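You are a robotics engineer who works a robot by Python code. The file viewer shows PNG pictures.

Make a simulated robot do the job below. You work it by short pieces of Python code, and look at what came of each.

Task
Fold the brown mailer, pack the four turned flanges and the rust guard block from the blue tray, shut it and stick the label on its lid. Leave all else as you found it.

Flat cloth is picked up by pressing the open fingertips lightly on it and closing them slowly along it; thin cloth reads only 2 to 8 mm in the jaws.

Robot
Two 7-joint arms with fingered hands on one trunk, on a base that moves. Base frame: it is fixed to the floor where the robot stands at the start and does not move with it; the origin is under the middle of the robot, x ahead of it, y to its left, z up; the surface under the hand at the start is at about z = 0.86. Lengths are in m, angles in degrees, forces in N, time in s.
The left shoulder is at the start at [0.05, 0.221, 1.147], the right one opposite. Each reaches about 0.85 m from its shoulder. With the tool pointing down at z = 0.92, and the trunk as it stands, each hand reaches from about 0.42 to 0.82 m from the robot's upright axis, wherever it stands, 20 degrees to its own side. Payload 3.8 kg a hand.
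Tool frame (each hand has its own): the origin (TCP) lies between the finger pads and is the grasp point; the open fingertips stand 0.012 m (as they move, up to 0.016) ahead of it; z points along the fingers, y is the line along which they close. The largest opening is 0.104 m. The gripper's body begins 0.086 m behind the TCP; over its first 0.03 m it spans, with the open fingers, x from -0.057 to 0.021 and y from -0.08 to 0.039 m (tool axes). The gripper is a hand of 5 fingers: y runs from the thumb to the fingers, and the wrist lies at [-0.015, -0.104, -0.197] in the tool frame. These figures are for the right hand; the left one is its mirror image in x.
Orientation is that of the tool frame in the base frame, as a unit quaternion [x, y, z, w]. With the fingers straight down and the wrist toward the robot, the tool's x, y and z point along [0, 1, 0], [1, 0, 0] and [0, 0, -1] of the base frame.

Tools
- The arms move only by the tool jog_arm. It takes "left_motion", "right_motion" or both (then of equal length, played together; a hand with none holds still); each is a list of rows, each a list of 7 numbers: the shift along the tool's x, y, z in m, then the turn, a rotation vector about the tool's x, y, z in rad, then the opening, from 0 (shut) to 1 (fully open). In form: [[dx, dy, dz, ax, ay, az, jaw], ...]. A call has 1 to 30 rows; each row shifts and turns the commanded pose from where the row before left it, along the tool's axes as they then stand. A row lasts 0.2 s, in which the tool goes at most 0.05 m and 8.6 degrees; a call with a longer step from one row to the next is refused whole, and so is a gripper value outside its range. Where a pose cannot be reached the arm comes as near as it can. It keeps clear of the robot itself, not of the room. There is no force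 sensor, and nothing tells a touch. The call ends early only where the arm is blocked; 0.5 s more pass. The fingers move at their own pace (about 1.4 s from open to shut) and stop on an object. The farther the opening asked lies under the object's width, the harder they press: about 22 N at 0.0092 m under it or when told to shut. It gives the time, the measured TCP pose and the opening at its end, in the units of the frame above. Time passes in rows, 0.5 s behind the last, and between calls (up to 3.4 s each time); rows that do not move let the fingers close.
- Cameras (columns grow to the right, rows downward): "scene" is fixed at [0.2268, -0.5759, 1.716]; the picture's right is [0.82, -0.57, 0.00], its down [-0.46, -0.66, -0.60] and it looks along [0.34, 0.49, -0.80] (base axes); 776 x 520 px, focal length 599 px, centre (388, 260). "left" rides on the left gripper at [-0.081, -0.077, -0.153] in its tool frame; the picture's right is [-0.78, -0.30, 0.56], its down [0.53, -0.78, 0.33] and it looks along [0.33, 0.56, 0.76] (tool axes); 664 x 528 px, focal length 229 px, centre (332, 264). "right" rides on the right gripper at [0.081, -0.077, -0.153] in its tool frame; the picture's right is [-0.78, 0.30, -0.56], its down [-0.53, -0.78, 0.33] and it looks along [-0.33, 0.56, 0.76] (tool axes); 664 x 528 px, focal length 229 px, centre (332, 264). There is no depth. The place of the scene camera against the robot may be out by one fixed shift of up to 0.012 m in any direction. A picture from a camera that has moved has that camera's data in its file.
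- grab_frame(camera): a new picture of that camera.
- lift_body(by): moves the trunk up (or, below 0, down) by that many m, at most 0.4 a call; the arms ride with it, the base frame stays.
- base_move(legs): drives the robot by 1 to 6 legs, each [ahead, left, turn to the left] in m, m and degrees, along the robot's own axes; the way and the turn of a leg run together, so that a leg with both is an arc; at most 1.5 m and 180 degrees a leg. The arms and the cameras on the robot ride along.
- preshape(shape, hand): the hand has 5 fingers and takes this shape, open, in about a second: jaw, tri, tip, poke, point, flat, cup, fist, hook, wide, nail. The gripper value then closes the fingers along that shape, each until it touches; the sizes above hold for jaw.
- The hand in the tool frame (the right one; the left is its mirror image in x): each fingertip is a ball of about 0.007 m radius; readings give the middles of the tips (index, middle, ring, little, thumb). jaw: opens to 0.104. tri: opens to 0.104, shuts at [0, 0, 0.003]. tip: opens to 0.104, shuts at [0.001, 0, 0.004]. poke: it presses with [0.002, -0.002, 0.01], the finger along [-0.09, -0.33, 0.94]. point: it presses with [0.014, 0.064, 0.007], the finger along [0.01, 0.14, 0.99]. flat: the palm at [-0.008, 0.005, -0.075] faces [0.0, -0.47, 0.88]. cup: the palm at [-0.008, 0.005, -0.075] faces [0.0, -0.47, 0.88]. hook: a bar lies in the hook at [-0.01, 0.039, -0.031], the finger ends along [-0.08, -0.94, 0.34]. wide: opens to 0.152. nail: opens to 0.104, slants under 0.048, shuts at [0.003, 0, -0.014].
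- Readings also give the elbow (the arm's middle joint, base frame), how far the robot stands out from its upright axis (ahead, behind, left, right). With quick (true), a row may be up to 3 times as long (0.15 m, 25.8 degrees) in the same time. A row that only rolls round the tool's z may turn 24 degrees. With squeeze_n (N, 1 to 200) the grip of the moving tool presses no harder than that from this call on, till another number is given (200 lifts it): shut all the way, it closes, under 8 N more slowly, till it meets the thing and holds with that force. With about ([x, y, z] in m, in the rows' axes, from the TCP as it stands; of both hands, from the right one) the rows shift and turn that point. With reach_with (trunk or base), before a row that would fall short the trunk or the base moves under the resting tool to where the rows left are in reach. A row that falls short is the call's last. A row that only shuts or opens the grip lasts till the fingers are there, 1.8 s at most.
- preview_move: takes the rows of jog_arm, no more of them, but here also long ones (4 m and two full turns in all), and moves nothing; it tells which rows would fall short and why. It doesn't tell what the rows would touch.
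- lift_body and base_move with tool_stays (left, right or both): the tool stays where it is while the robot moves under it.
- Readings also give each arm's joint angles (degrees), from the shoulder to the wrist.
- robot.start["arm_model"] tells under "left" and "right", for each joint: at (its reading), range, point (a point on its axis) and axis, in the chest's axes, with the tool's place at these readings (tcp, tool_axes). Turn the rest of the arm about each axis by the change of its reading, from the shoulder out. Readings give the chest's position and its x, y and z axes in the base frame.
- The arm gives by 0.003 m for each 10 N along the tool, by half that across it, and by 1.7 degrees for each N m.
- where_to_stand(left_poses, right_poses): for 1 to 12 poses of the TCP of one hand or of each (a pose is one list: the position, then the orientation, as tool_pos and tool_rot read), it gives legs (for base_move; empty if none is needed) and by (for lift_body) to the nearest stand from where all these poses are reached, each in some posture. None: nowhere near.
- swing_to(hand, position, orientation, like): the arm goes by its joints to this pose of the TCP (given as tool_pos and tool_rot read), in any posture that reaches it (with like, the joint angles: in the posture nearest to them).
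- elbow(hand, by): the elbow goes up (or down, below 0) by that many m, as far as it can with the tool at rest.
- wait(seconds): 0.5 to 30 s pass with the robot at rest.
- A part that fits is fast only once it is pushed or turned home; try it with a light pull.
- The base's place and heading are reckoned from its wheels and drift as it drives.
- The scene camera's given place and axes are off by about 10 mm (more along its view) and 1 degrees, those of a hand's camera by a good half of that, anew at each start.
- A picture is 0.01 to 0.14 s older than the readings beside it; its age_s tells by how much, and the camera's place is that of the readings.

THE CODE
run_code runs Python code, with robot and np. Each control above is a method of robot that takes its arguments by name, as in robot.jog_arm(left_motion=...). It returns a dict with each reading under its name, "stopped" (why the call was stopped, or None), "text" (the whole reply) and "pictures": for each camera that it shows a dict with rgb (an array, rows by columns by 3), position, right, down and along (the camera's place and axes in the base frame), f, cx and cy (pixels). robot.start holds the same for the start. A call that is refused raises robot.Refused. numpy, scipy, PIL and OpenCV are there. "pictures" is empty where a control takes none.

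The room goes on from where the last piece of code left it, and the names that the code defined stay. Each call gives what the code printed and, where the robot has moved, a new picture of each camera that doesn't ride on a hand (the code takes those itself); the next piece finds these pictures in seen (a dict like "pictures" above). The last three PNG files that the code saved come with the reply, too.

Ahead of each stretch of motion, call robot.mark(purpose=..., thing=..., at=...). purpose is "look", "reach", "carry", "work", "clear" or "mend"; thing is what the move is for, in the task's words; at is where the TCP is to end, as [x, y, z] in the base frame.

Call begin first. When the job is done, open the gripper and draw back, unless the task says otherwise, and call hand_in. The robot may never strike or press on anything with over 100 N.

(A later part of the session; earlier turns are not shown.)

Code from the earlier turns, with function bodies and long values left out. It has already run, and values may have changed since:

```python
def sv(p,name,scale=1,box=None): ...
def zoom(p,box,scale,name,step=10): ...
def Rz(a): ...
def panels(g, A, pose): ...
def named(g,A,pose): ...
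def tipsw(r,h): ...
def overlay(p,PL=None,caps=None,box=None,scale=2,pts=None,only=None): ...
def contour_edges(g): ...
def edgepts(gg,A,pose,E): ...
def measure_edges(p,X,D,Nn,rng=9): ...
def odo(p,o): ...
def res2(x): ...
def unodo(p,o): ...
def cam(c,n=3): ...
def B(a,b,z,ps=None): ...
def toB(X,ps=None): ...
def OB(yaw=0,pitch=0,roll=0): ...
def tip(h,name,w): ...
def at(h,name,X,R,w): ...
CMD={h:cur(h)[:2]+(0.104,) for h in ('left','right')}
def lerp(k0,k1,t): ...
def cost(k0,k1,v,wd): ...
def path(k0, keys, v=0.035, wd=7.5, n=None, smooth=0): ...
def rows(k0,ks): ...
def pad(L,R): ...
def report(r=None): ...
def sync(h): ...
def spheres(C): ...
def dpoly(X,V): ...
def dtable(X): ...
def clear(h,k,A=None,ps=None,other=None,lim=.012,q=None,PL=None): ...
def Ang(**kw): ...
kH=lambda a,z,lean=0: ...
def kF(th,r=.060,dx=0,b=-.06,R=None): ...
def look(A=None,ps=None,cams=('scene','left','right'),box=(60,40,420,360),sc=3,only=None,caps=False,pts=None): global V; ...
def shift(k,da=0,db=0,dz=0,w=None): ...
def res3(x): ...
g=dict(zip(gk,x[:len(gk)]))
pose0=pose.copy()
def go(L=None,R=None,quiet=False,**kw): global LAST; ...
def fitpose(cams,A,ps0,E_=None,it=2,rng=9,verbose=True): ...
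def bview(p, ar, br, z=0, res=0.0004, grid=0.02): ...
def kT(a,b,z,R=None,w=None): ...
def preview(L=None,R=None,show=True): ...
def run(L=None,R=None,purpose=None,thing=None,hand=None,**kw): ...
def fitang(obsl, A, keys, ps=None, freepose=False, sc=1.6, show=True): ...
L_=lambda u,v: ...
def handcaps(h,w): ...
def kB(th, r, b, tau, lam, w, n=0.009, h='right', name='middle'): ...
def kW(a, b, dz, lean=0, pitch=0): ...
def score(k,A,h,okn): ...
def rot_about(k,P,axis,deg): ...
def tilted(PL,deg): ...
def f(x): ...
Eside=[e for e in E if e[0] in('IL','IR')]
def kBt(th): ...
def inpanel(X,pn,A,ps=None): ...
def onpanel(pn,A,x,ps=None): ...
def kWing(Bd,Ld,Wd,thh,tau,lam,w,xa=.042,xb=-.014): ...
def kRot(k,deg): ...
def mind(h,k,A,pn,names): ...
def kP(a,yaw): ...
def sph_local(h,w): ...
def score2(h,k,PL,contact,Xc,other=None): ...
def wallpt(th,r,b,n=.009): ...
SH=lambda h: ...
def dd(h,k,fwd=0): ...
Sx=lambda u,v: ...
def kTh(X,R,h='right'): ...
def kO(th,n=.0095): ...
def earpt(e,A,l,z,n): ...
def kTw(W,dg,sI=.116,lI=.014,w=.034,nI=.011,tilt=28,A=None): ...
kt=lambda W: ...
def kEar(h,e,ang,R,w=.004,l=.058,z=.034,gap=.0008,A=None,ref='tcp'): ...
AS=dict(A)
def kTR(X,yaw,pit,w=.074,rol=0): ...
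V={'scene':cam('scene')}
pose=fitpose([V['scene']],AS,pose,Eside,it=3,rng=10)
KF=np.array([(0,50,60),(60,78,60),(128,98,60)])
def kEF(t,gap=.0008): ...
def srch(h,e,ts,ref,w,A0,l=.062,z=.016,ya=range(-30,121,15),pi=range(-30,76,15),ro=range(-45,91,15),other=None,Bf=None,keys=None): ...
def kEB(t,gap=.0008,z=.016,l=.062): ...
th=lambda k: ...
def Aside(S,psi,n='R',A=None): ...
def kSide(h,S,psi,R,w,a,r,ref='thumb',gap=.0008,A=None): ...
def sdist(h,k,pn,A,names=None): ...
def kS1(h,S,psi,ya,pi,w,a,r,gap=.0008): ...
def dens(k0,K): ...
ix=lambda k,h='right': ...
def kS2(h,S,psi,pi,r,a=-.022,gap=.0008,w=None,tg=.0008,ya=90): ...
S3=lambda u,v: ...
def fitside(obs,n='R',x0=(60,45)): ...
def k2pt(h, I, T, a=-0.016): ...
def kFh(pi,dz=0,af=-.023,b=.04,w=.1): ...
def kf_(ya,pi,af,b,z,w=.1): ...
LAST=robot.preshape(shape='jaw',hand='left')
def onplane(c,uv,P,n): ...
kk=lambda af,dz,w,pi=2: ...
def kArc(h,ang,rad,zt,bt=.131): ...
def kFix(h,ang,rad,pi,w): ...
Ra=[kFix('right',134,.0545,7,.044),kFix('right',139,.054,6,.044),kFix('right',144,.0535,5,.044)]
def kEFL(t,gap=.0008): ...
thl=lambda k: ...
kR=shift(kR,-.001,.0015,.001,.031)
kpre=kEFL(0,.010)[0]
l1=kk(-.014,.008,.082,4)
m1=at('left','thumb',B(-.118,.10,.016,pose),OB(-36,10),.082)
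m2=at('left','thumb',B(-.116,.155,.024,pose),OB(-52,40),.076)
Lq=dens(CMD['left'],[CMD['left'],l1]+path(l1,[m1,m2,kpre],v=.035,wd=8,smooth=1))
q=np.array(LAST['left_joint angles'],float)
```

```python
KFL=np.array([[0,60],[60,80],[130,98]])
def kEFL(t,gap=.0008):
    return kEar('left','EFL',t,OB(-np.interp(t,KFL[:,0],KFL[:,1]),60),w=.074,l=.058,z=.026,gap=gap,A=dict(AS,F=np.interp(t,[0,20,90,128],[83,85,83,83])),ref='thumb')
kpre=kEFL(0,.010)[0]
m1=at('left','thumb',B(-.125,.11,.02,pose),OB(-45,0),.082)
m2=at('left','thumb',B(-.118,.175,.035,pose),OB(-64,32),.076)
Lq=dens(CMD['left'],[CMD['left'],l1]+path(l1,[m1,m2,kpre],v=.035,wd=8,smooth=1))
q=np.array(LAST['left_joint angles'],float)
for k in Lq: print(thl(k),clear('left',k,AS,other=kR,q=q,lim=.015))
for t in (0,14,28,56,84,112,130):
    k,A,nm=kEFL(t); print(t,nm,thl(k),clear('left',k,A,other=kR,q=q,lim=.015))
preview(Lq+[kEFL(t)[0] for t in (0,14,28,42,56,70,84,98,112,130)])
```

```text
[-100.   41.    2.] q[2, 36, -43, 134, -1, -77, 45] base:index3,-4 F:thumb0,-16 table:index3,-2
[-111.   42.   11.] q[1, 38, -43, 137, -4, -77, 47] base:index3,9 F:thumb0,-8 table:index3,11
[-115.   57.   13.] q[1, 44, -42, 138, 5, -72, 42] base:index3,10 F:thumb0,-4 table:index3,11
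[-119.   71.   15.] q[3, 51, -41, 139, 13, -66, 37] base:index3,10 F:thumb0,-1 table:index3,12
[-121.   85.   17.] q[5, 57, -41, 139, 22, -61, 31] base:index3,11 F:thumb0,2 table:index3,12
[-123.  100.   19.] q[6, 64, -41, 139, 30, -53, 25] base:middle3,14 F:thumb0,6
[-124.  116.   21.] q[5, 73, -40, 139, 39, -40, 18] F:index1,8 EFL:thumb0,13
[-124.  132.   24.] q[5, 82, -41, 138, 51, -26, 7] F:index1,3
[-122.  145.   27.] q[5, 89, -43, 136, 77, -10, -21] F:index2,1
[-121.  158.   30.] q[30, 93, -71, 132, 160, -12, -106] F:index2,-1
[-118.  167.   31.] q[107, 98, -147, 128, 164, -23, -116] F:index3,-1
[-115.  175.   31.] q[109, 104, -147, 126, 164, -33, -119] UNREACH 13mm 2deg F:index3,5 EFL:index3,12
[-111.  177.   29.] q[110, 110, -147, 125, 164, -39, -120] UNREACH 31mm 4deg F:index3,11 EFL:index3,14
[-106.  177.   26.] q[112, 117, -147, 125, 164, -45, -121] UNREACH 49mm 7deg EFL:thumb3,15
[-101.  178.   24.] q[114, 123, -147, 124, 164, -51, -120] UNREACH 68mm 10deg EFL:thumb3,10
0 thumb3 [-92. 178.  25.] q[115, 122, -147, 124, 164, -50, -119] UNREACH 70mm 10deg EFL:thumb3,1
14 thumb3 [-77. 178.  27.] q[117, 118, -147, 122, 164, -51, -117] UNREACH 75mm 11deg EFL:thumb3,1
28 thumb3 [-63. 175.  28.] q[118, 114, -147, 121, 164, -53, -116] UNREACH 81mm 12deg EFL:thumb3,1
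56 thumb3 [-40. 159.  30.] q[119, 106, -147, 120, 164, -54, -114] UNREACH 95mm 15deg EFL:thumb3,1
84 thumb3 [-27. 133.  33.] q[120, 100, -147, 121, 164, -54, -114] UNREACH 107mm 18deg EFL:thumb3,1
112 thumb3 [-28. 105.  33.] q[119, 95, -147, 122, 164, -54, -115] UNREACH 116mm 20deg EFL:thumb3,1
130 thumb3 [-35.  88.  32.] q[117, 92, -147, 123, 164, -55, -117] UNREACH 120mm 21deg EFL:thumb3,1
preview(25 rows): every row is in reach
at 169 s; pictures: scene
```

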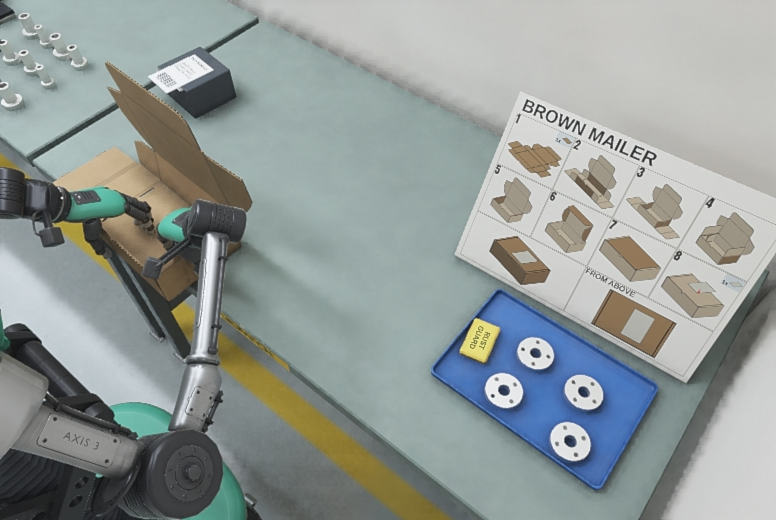

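```python
KFL=np.array([[0,52],[60,78],[130,98]])
kpre=kEFL(0,.010)[0]
m1=at('left','thumb',B(-.118,.09,.022,pose),OB(-32,14),.082)
m2=at('left','thumb',B(-.116,.15,.032,pose),OB(-50,42),.076)
Lq=dens(CMD['left'],[CMD['left'],CMD['left'],l1]+path(l1,[m1,m2,kpre],v=.035,wd=8,smooth=1))
print([clear('left',k,AS,other=kR,lim=.015) for k in Lq[3:]])
run(Lq,[kR]*len(Lq),'reach','front left ear of the mailer',hand='left')
look(AS,pose)
```

```text
['F:thumb0,-2', 'F:thumb0,4', 'F:thumb0,9', 'F:thumb0,15', '', '', '', '', '', 'EFL:thumb3,10']
left tcp [-87.9 161.2  64.1] err [ 0.4 -0.5  1.3] rot [-0.1 -0.2 -0.3] w 0.0746 q [-42  48   7 111 -16  53  51]
right tcp [ -17.8 -108.3   38.7] err [-0.8  0.   0.9] rot [-0.1 -0.1  0.2] w 0.0405 q [ 19  36 -31 113  74 -74 -49]
t 171.9 stopped None chest z 1.2513
at 172 s; pictures: scene, scene.png, left.png, right.png
```

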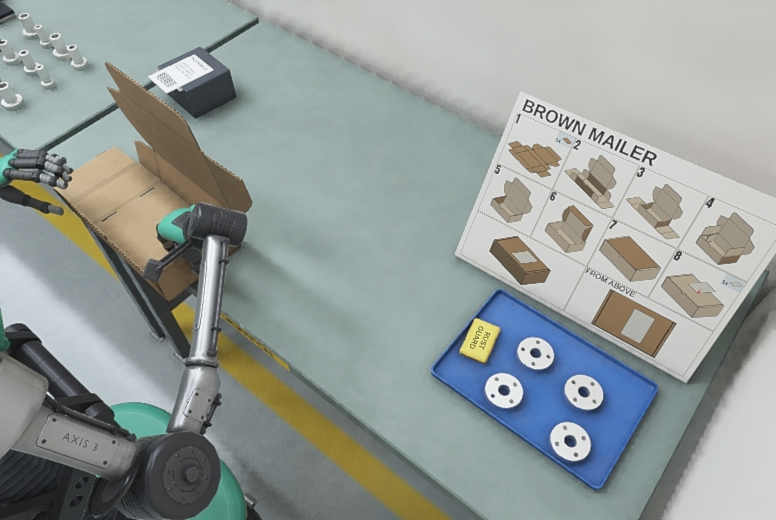

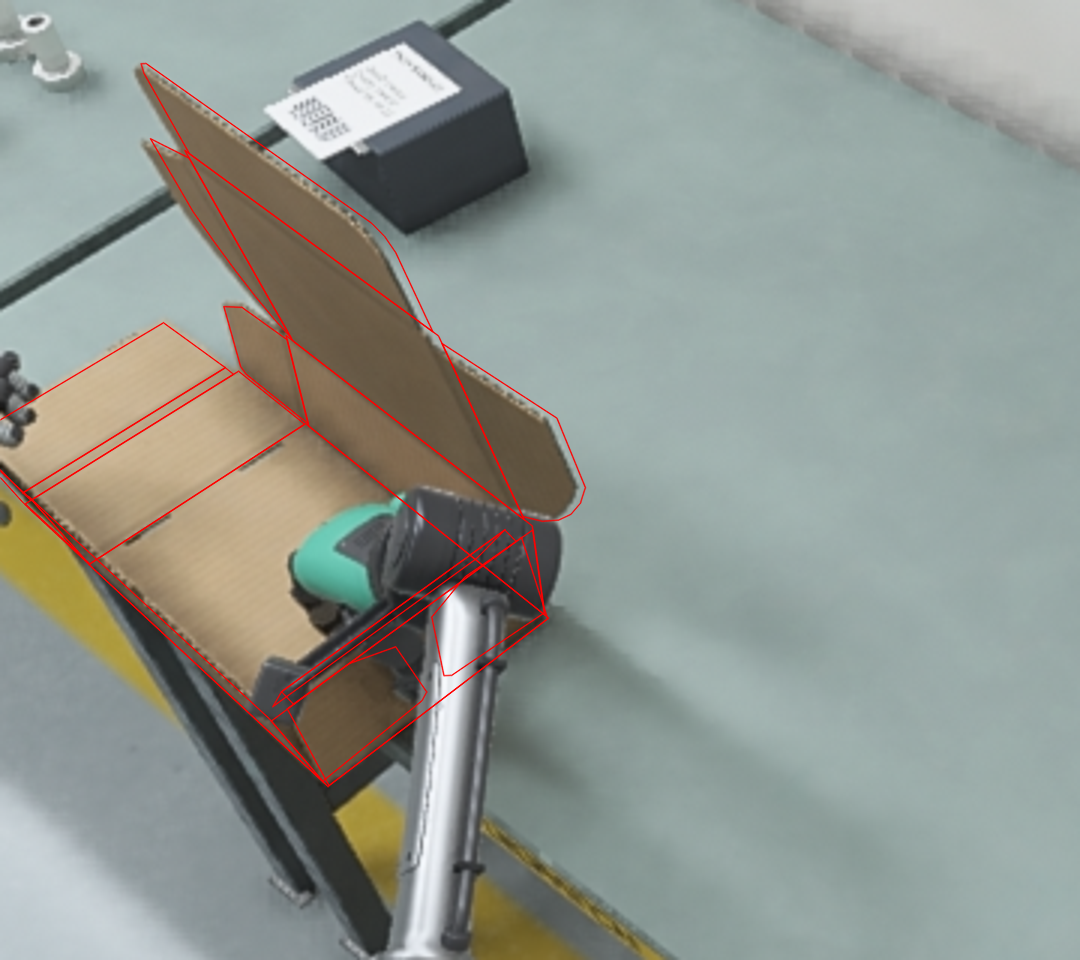

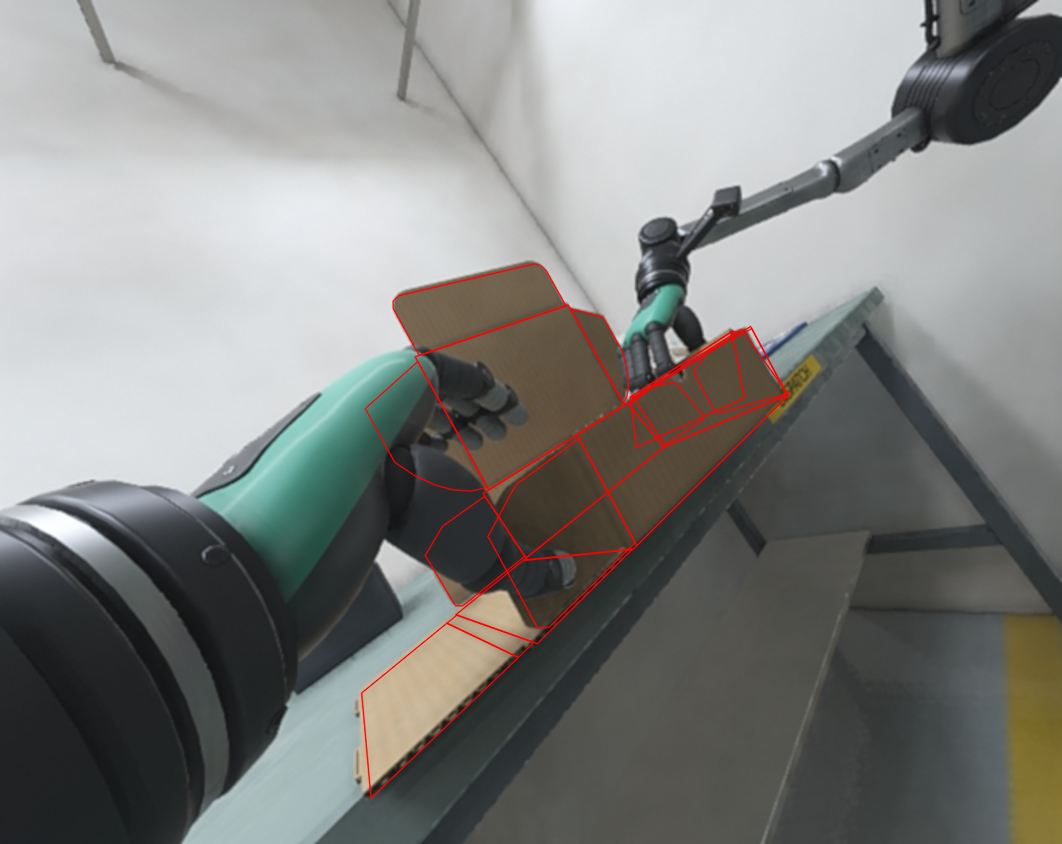

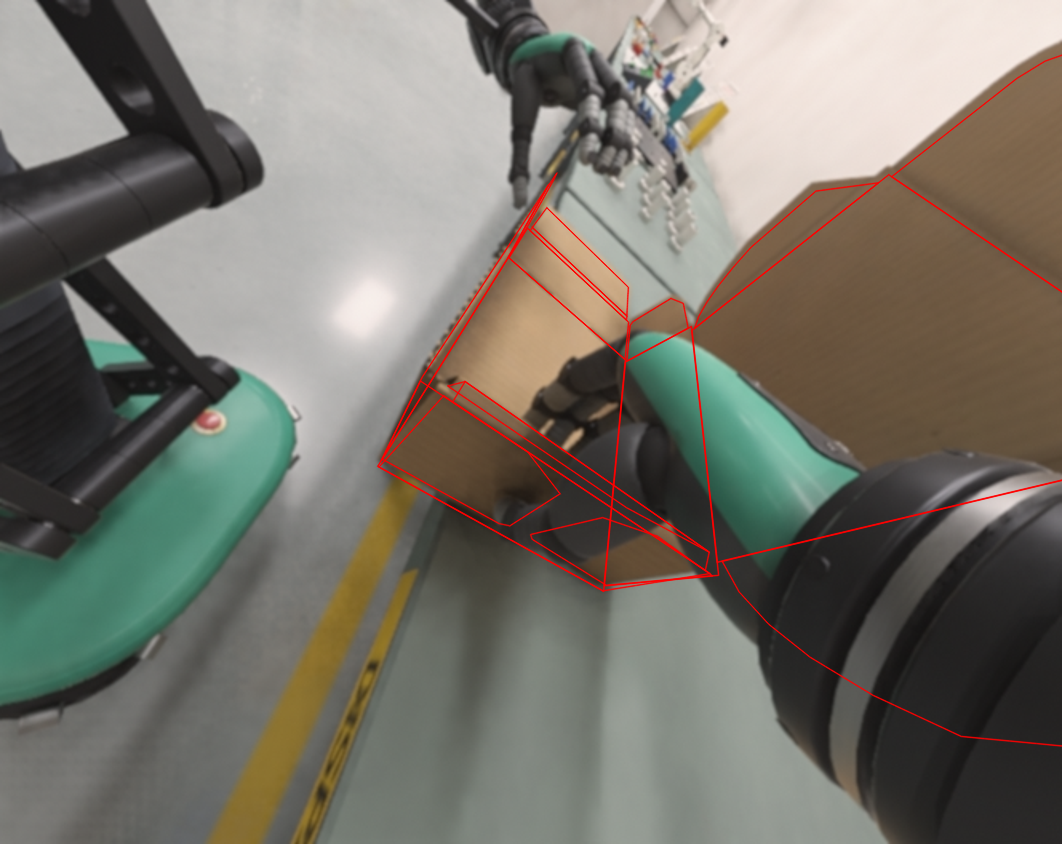

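```python
run([kEFL(t)[0] for t in (0,14,28,42,56)],None,'work','front left ear of the mailer',hand='left')
look(kEFL(56)[1],pose,cams=('scene','right'))
```

```text
left tcp [-35.3 138.1  70.1] err [-0.2 -0.8  0.5] rot [ 0.1  0.1 -0.1] w 0.0742 q [ -2  54 -19  92 -24  70  67]
right tcp [ -16.8 -110.2   37.2] err [ 0.2 -1.9 -0.6] rot [-0.2 -0.  -0.2] w 0.0363 q [ 19  37 -30 113  74 -74 -49]
t 173.4 stopped None chest z 1.2513
at 173 s; pictures: scene, scene.png, right.png
```

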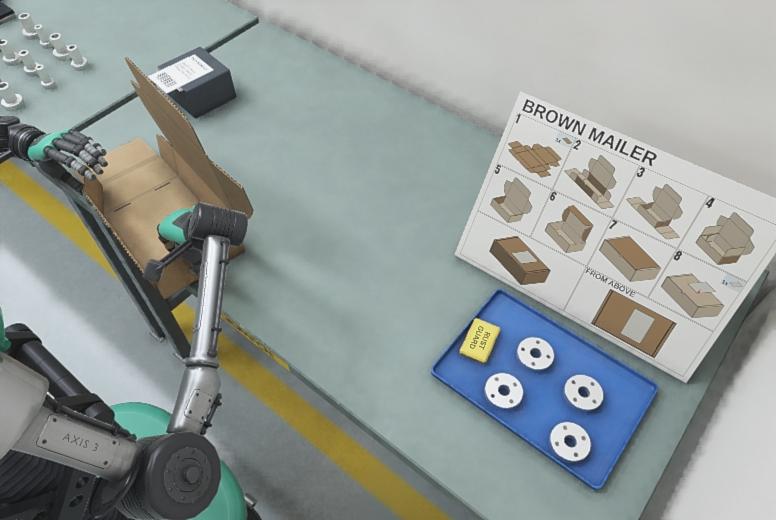

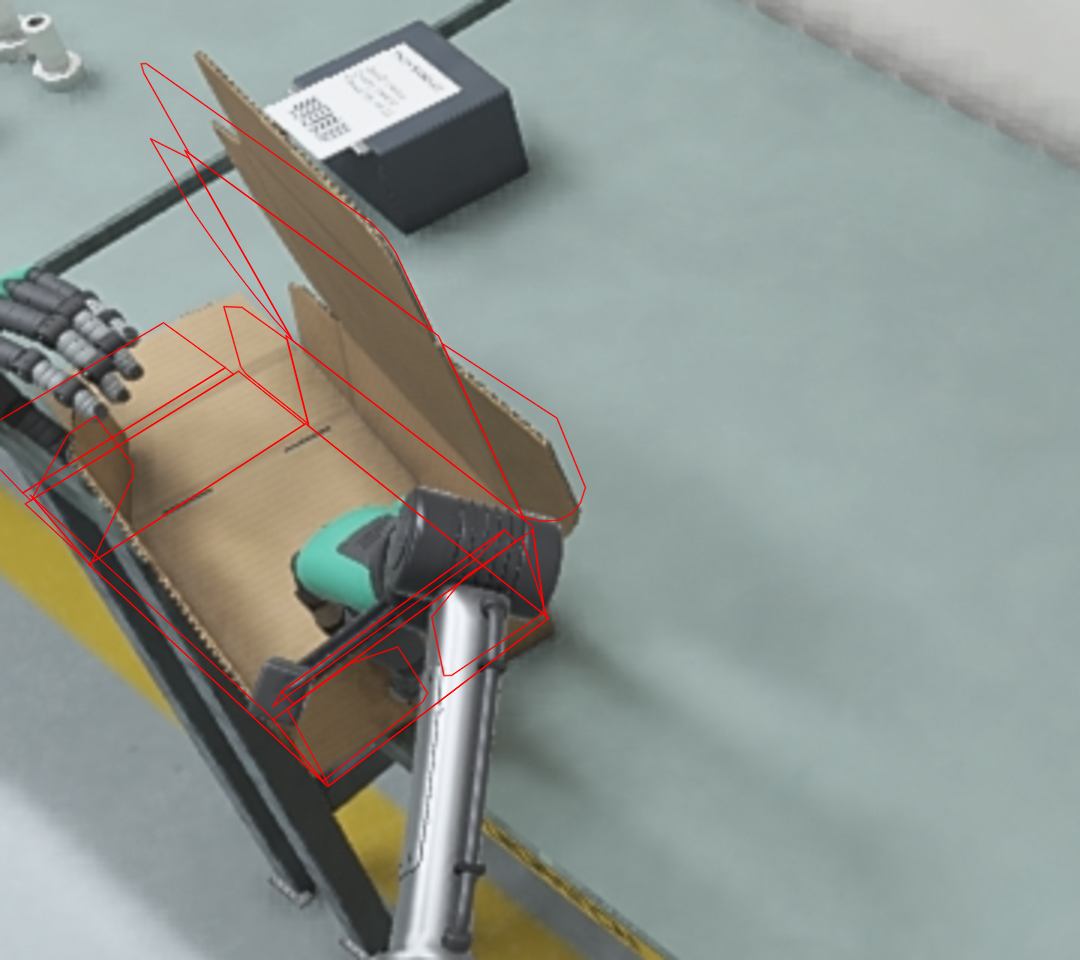

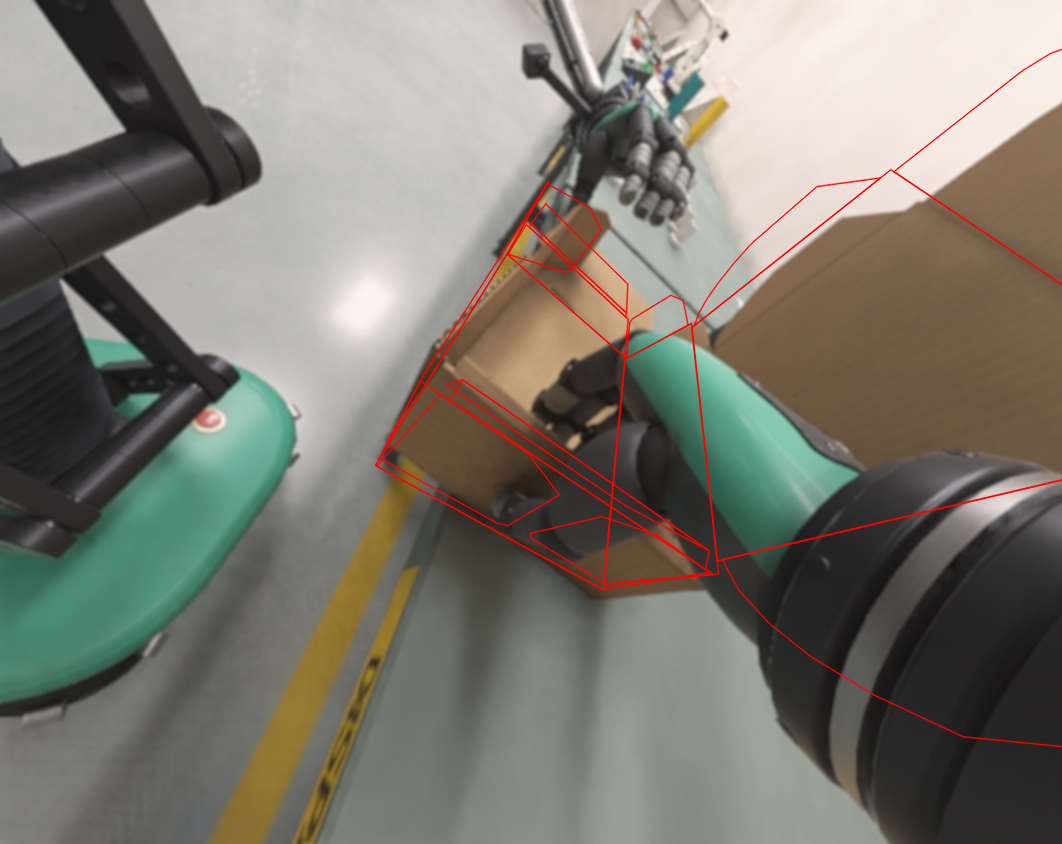

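```python
Vs=cam('scene',5); Vl=cam('left',4); Vr=cam('right',4)
print(LAST['right_fingertips'])
zoom(Vs,(60,120,200,260),7,'a.png'); sv(overlay(Vl,None,None,None,1.6),'b.png')
print(list(named(g,AS,pose).keys()))
print(Eside)
```

```text
[[0.0052, 0.0287, 0.0039], [-0.011, 0.027, 0.0033], [-0.0276, 0.0241, 0.0], [-0.0416, 0.0258, -0.0121], [0.0029, -0.0191, 0.0022]]
['bBL', 'bFL', 'slot1L', 'slot2L', 'slot3L', 'slot4L', 'fTopL', 'bTopL', 'EFLd', 'EFLc', 'EFLc2', 'EBLd', 'EBLc', 'EBLc2', 'sBL', 'sFL', 'iBL', 'iFL', 'lHL', 'lFL', 'wAL', 'wBL', 'tCL', 'bBR', 'bFR', 'slot1R', 'slot2R', 'slot3R', 'slot4R', 'fTopR', 'bTopR', 'EFRd', 'EFRc', 'EFRc2', 'EBRd', 'EBRc', 'EBRc2', 'sBR', 'sFR', 'iBR', 'iFR', 'lHR', 'lFR', 'wAR', 'wBR', 'tCR']
[('IL', 0, np.float64(0.16666666666666666)), ('IL', 0, np.float64(0.3333333333333333)), ('IL', 0, np.float64(0.5)), ('IL', 0, np.float64(0.6666666666666666)), ('IL', 0, np.float64(0.8333333333333334)), ('IL', 2, np.float64(0.16666666666666666)), ('IL', 2, np.float64(0.3333333333333333)), ('IL', 2, np.float64(0.5)), ('IL', 2, np.float64(0.6666666666666666)), ('IL', 2, np.float64(0.8333333333333334)), ('IL', 1, 0.04), ('IL', 1, 0.42), ('IL', 1, 0.5), ('IL', 1, 0.58), ('IL', 1, 0.96), ('IR', 0, np.float64(0.16666666666666666)), ('IR', 0, np.float64(0.3333333333333333)), ('IR', 0, np.float64(0.5)), ('IR', 0, np.float64(0.6666666666666666)), ('IR', 0, np.float64(0.8333333333333334)), ('IR', 2, np.float64(0.16666666666666666)), ('IR', 2, np.float64(0.3333333333333333)), ('IR', 2, np.float64(0.5)), ('IR', 2, np.float64(0.6666666666666666)), ('IR', 2, np.float64(0.8333333333333334)), ('IR', 1, 0.04), ('IR', 1, 0.42), ('IR', 1, 0.5), ('IR', 1, 0.58), ('IR', 1, 0.96)]
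at 173 s; pictures: a.png, b.png
```

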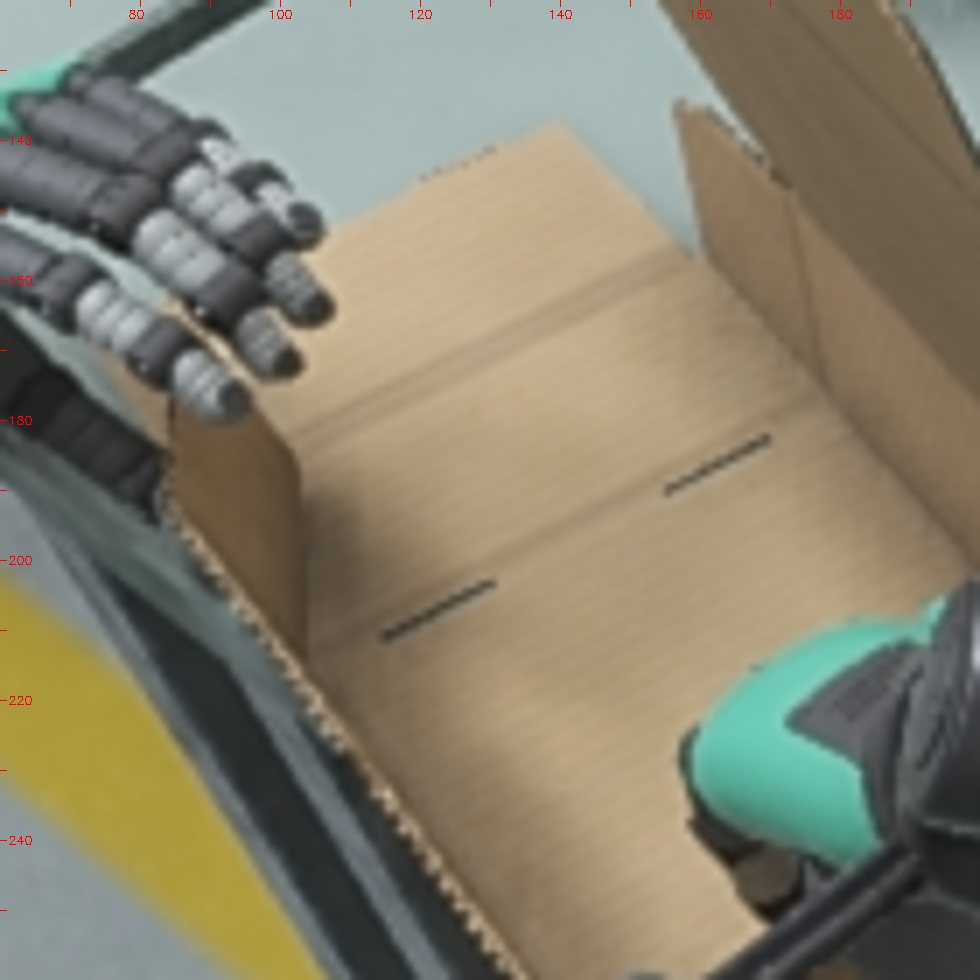

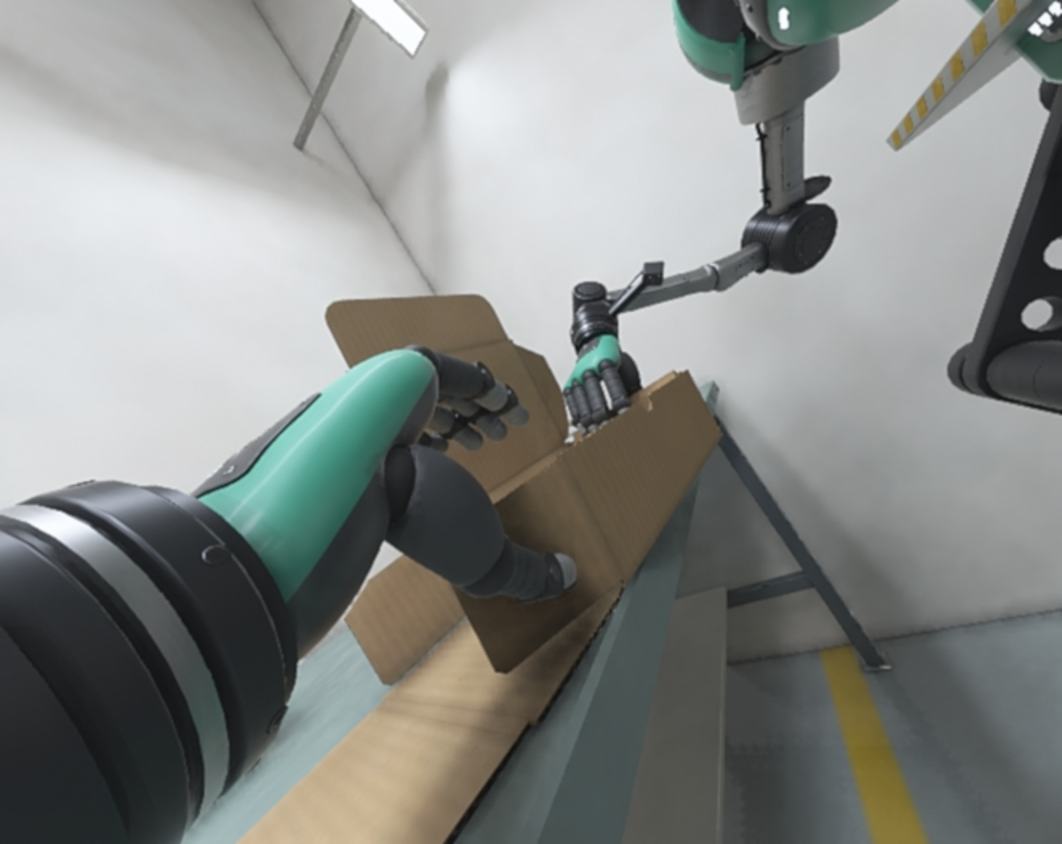

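```python
N=named(g,AS,pose); print({k:(toB(N[k],pose)*1000).round() for k in ('slot1L','slot2L','slot3L','slot4L','iBL','EFLd','EFLc','EFLc2','EBLd','EBLc','sFL','fTopL','tCL','wAL','wBL')})
P=lambda u,v:np.array([u,v],float)
obs=[(Vs,('base',-g['s1'],g['sb']),P(114.8,211.2)),(Vs,('base',-g['s0'],g['sb']),P(130.6,203)),(Vs,('base',g['s0'],g['sb']),P(155,190.3)),(Vs,('base',g['s1'],g['sb']),P(170,182.4)),(Vs,'iBL',P(139.7,137)),(Vs,('EBL',g['ec'],g['Le']),P(156.7,134.6)),(Vs,('EFL',-g['ec'],g['Le']),P(96,175)),(Vs,('EFL',-g['e1'],g['Le']),P(103,186)),
 (Vl,('base',-g['D2'],g['W2']),L_(621,587)),(Vl,('EFL',-g['e1'],g['Le']),L_(497,670)),(Vl,('F',-g['Hf'],g['We']),L_(562,447)),(Vl,('F',-g['Hf'],-g['We']),L_(688,372)),(Vl,('base',-g['D2'],-g['W2']),L_(722,435)),(Vl,('EBL',g['e1'],g['Le']),L_(384,684)),(Vl,('EBL',g['ec'],g['Le']),L_(345,620)),
 (Vr,('base',g['D2'],-g['W2']),L_(597,597)),(Vr,('base',-g['D2'],-g['W2']),L_(386,450))]
A1,p1=fitang(obs,dict(AS,EFL=30),['EFL','F','B'],freepose=True)
print((toB(p1[:3],pose0)*1000).round(1),p1[3]-pose0[3])
look(A1,p1)
```

```text
{'slot1L': array([ 58., 117.,   0.]), 'slot2L': array([ 26., 117.,   0.]), 'slot3L': array([-26., 117.,   0.]), 'slot4L': array([-58., 117.,   0.]), 'iBL': array([ 73., 278.,   0.]), 'EFLd': array([-81., 195.,   6.]), 'EFLc': array([-87., 195.,  55.]), 'EFLc2': array([-89., 169.,  68.]), 'EBLd': array([ 81., 195.,   6.]), 'EBLc': array([ 88., 195.,  54.]), 'sFL': array([-80., 198.,   0.]), 'fTopL': array([-90., 120.,  73.]), 'tCL': array([ 70.,  98., 289.]), 'wAL': array([ 83., 178., 197.]), 'wBL': array([ 89., 178., 141.])}
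{'EFL': 29.6, 'F': 84.9, 'B': 82.9} [15.7  3.  -7.8] res [ 0.8  0.3  0.3  0.5  0.7  0.2  0.2  0.4  0.2  0.5 -0.1  0.2 -3.3 -7.   1.9 -0.9  4.   0.6  0.5 -0.   0.2  6.4 -0.2 -0.   1.2 -0.1  0.2  2.9  0.3  1.4  1.8
  5.8  0.1 -1.3]
[-96.7  39.4   0. ] -11.384083905893942
at 173 s; pictures: scene.png, left.png, right.png
```

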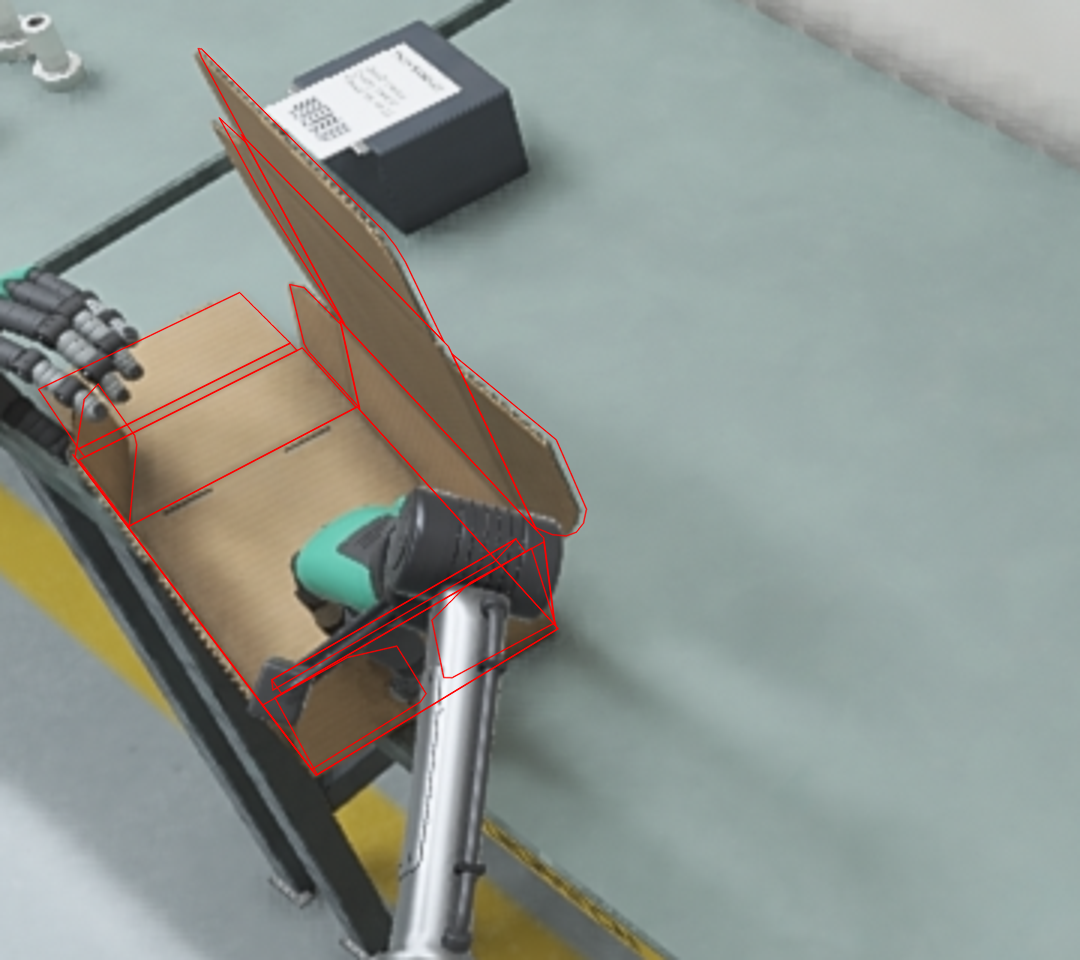

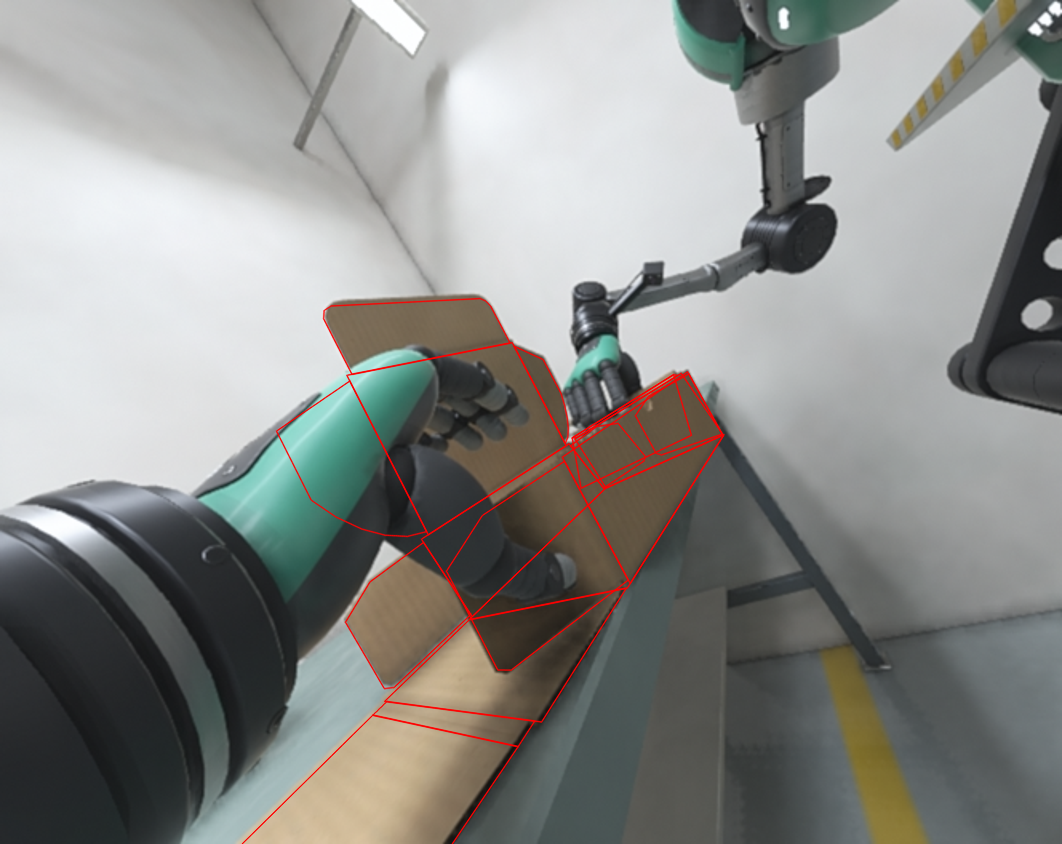

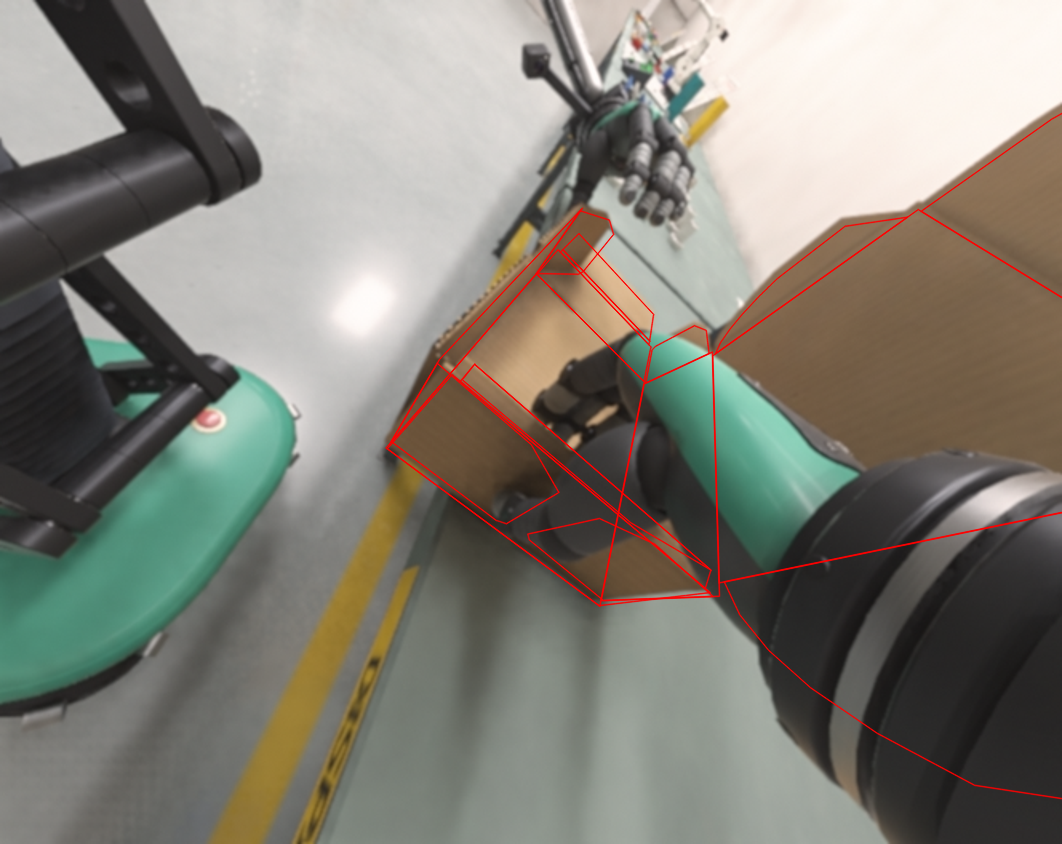

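```python
pose_old=pose.copy(); pose=p1.copy(); AS.update(F=84,B=83,EFL=30)
T=panels(g,AS,pose)['EFL']; X=tipsw(LAST,'left')[4]; y=(X-T[:3,3])@T[:3,:3]; print('thumb in ear frame',(y*1000).round(1))
KFL=np.array([[30,68.5],[60,80],[130,98]])
def kEFL(t,gap=.0008):
    return kEar('left','EFL',t,OB(-np.interp(t,KFL[:,0],KFL[:,1]),60),w=.074,l=np.interp(t,[30,60,100],[y[1],y[1]+.003,.052]),z=-y[0],gap=gap,A=dict(AS,F=84),ref='thumb')
for t in (30,44,58,72,86,100,114,131):
    k,A,nm=kEFL(t); print(t,nm,thl(k),clear('left',k,A,other=CMD['right'],lim=.015))
print(thl(CMD['left']))
run([kEFL(t)[0] for t in (42,54,66,78)],None,'work','front left ear of the mailer',hand='left')
look(kEFL(78)[1],pose,cams=('scene','right'))
```

```text
thumb in ear frame [-27.5  29.6 -10.2]
30 thumb3 [-76. 149.  28.] EFL:thumb3,1
44 thumb3 [-68. 147.  29.] EFL:thumb3,1
58 thumb3 [-60. 143.  30.] EFL:thumb3,1
72 thumb3 [-50. 139.  31.] EFL:thumb3,1
86 thumb3 [-39. 131.  32.] EFL:thumb3,1
100 thumb3 [-31. 118.  33.] EFL:thumb3,1
114 thumb3 [-33. 106.  33.] EFL:thumb3,1
131 thumb3 [-39.  91.  32.] EFL:thumb3,1
[-77. 150.  30.]
left tcp [-43.2 115.4  70. ] err [-0.1 -0.3 -0.5] rot [ 0.2  0.1 -0. ] w 0.0726 q [ 20  45 -31  75 -33  87  74]
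right tcp [ -18.3 -111.7   37.6] err [-0.2 -0.8 -0.2] rot [-0.3 -0.1 -0.4] w 0.0352 q [ 19  37 -30 113  74 -74 -48]
t 174.8 stopped None chest z 1.2513
at 175 s; pictures: scene, scene.png, right.png
```

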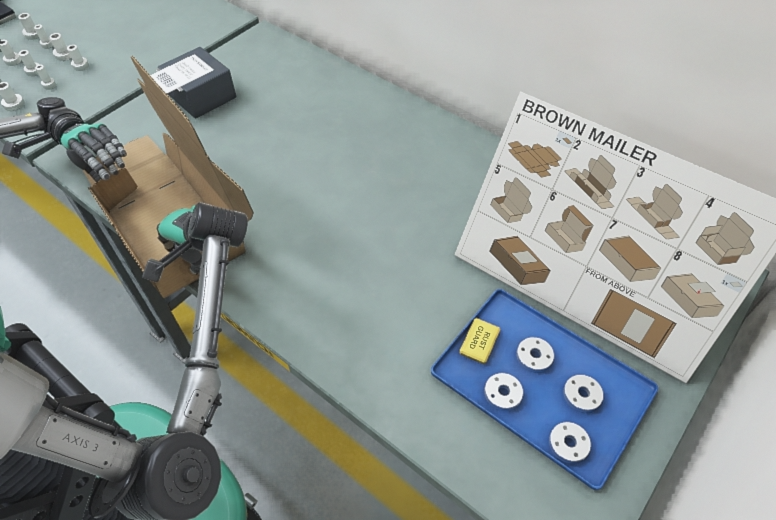

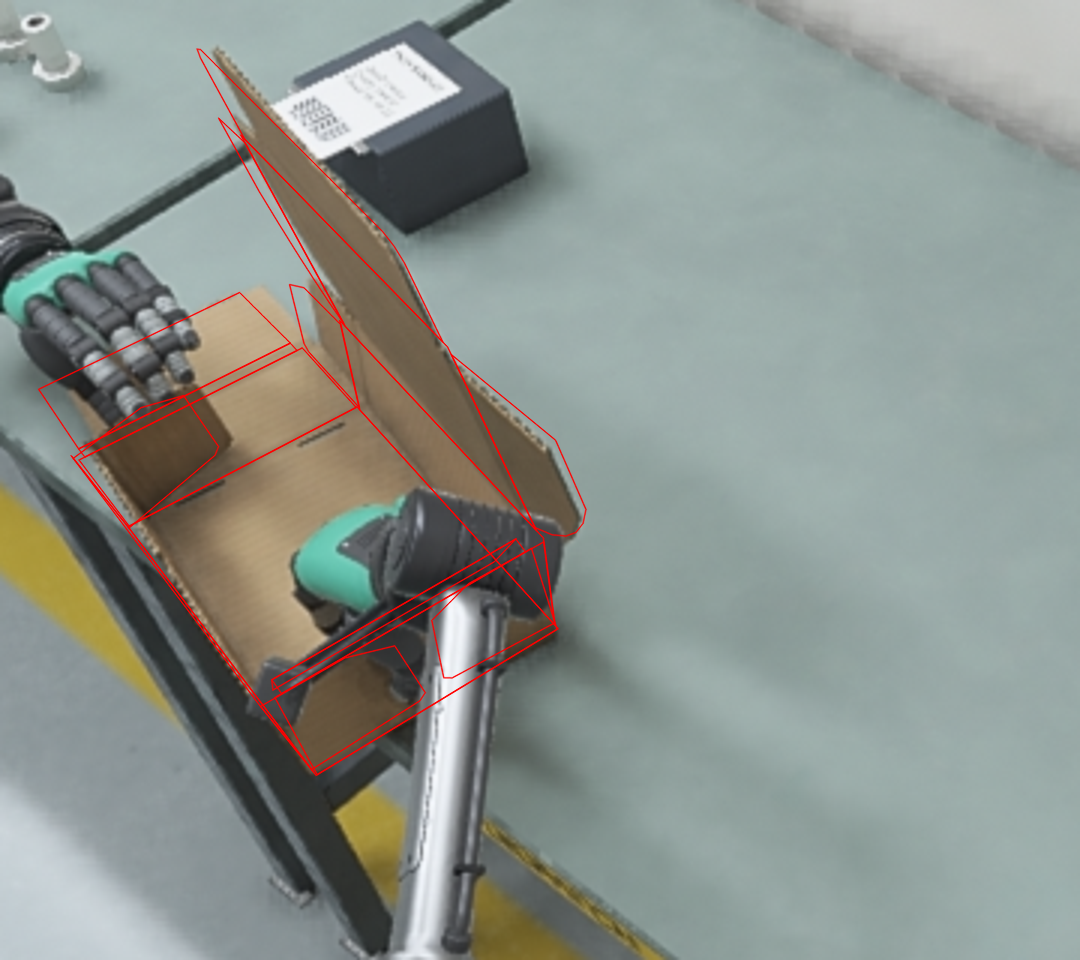

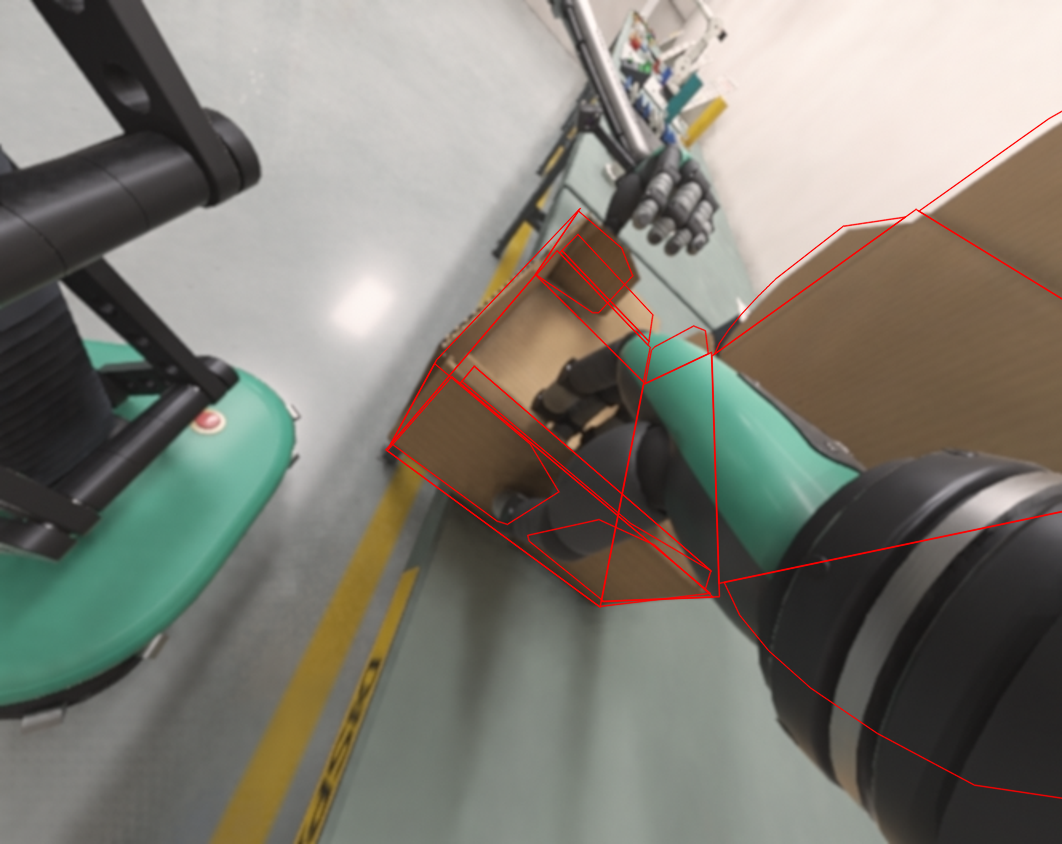

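```python
def turnpose(ps,P,deg):
    q=np.array(ps,float); q[:3]=P+Rz(deg)@(q[:3]-P); q[2]=ps[2]; q[3]+=deg; return q
pose=turnpose(pose,B(-.018,-.118,0,pose),-2.2)
AS['EFL']=75
T=panels(g,AS,pose)['EFL']; X=tipsw(LAST,'left')[4]; y=(X-T[:3,3])@T[:3,:3]; print('thumb in ear frame',(y*1000).round(1))
KFL=np.array([[75,82.5],[130,96]])
def kEFL(t,gap=.0008):
    return kEar('left','EFL',t,OB(-np.interp(t,KFL[:,0],KFL[:,1]),60),w=.074,l=np.interp(t,[75,125],[y[1],.048]),z=-y[0],gap=gap,A=dict(AS,F=84),ref='thumb')
for t in (75,88,100,112,123,131):
    k,A,nm=kEFL(t); print(t,nm,thl(k),clear('left',k,A,other=CMD['right'],lim=.015))
run([kEFL(t)[0] for t in (88,100,112,123,131)],None,'work','front left ear of the mailer',hand='left')
look(kEFL(131)[1],pose)
```

```text
thumb in ear frame [-27.2  31.5  -5.9]
75 thumb3 [-55. 135.  30.] EFL:thumb3,1
88 thumb3 [-48. 129.  31.] EFL:thumb3,1
100 thumb3 [-43. 120.  31.] EFL:thumb3,1
112 thumb3 [-40. 111.  32.] EFL:thumb3,1
123 thumb3 [-40. 100.  32.] EFL:thumb3,1
131 thumb3 [-42.  94.  31.] EFL:thumb3,1
left tcp [-45.5  73.   71.8] err [-1.  -0.9  1.3] rot [ 0.2 -0.1 -0.1] w 0.071 q [ 31  36 -39  66 -38  97  76]
right tcp [ -18.6 -111.7   37.3] err [-0.3 -0.8 -0.5] rot [-0.1  0.   0.1] w 0.0342 q [ 19  37 -31 113  74 -74 -49]
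t 177.0 stopped None chest z 1.2513
at 177 s; pictures: scene, scene.png, left.png, right.png
```

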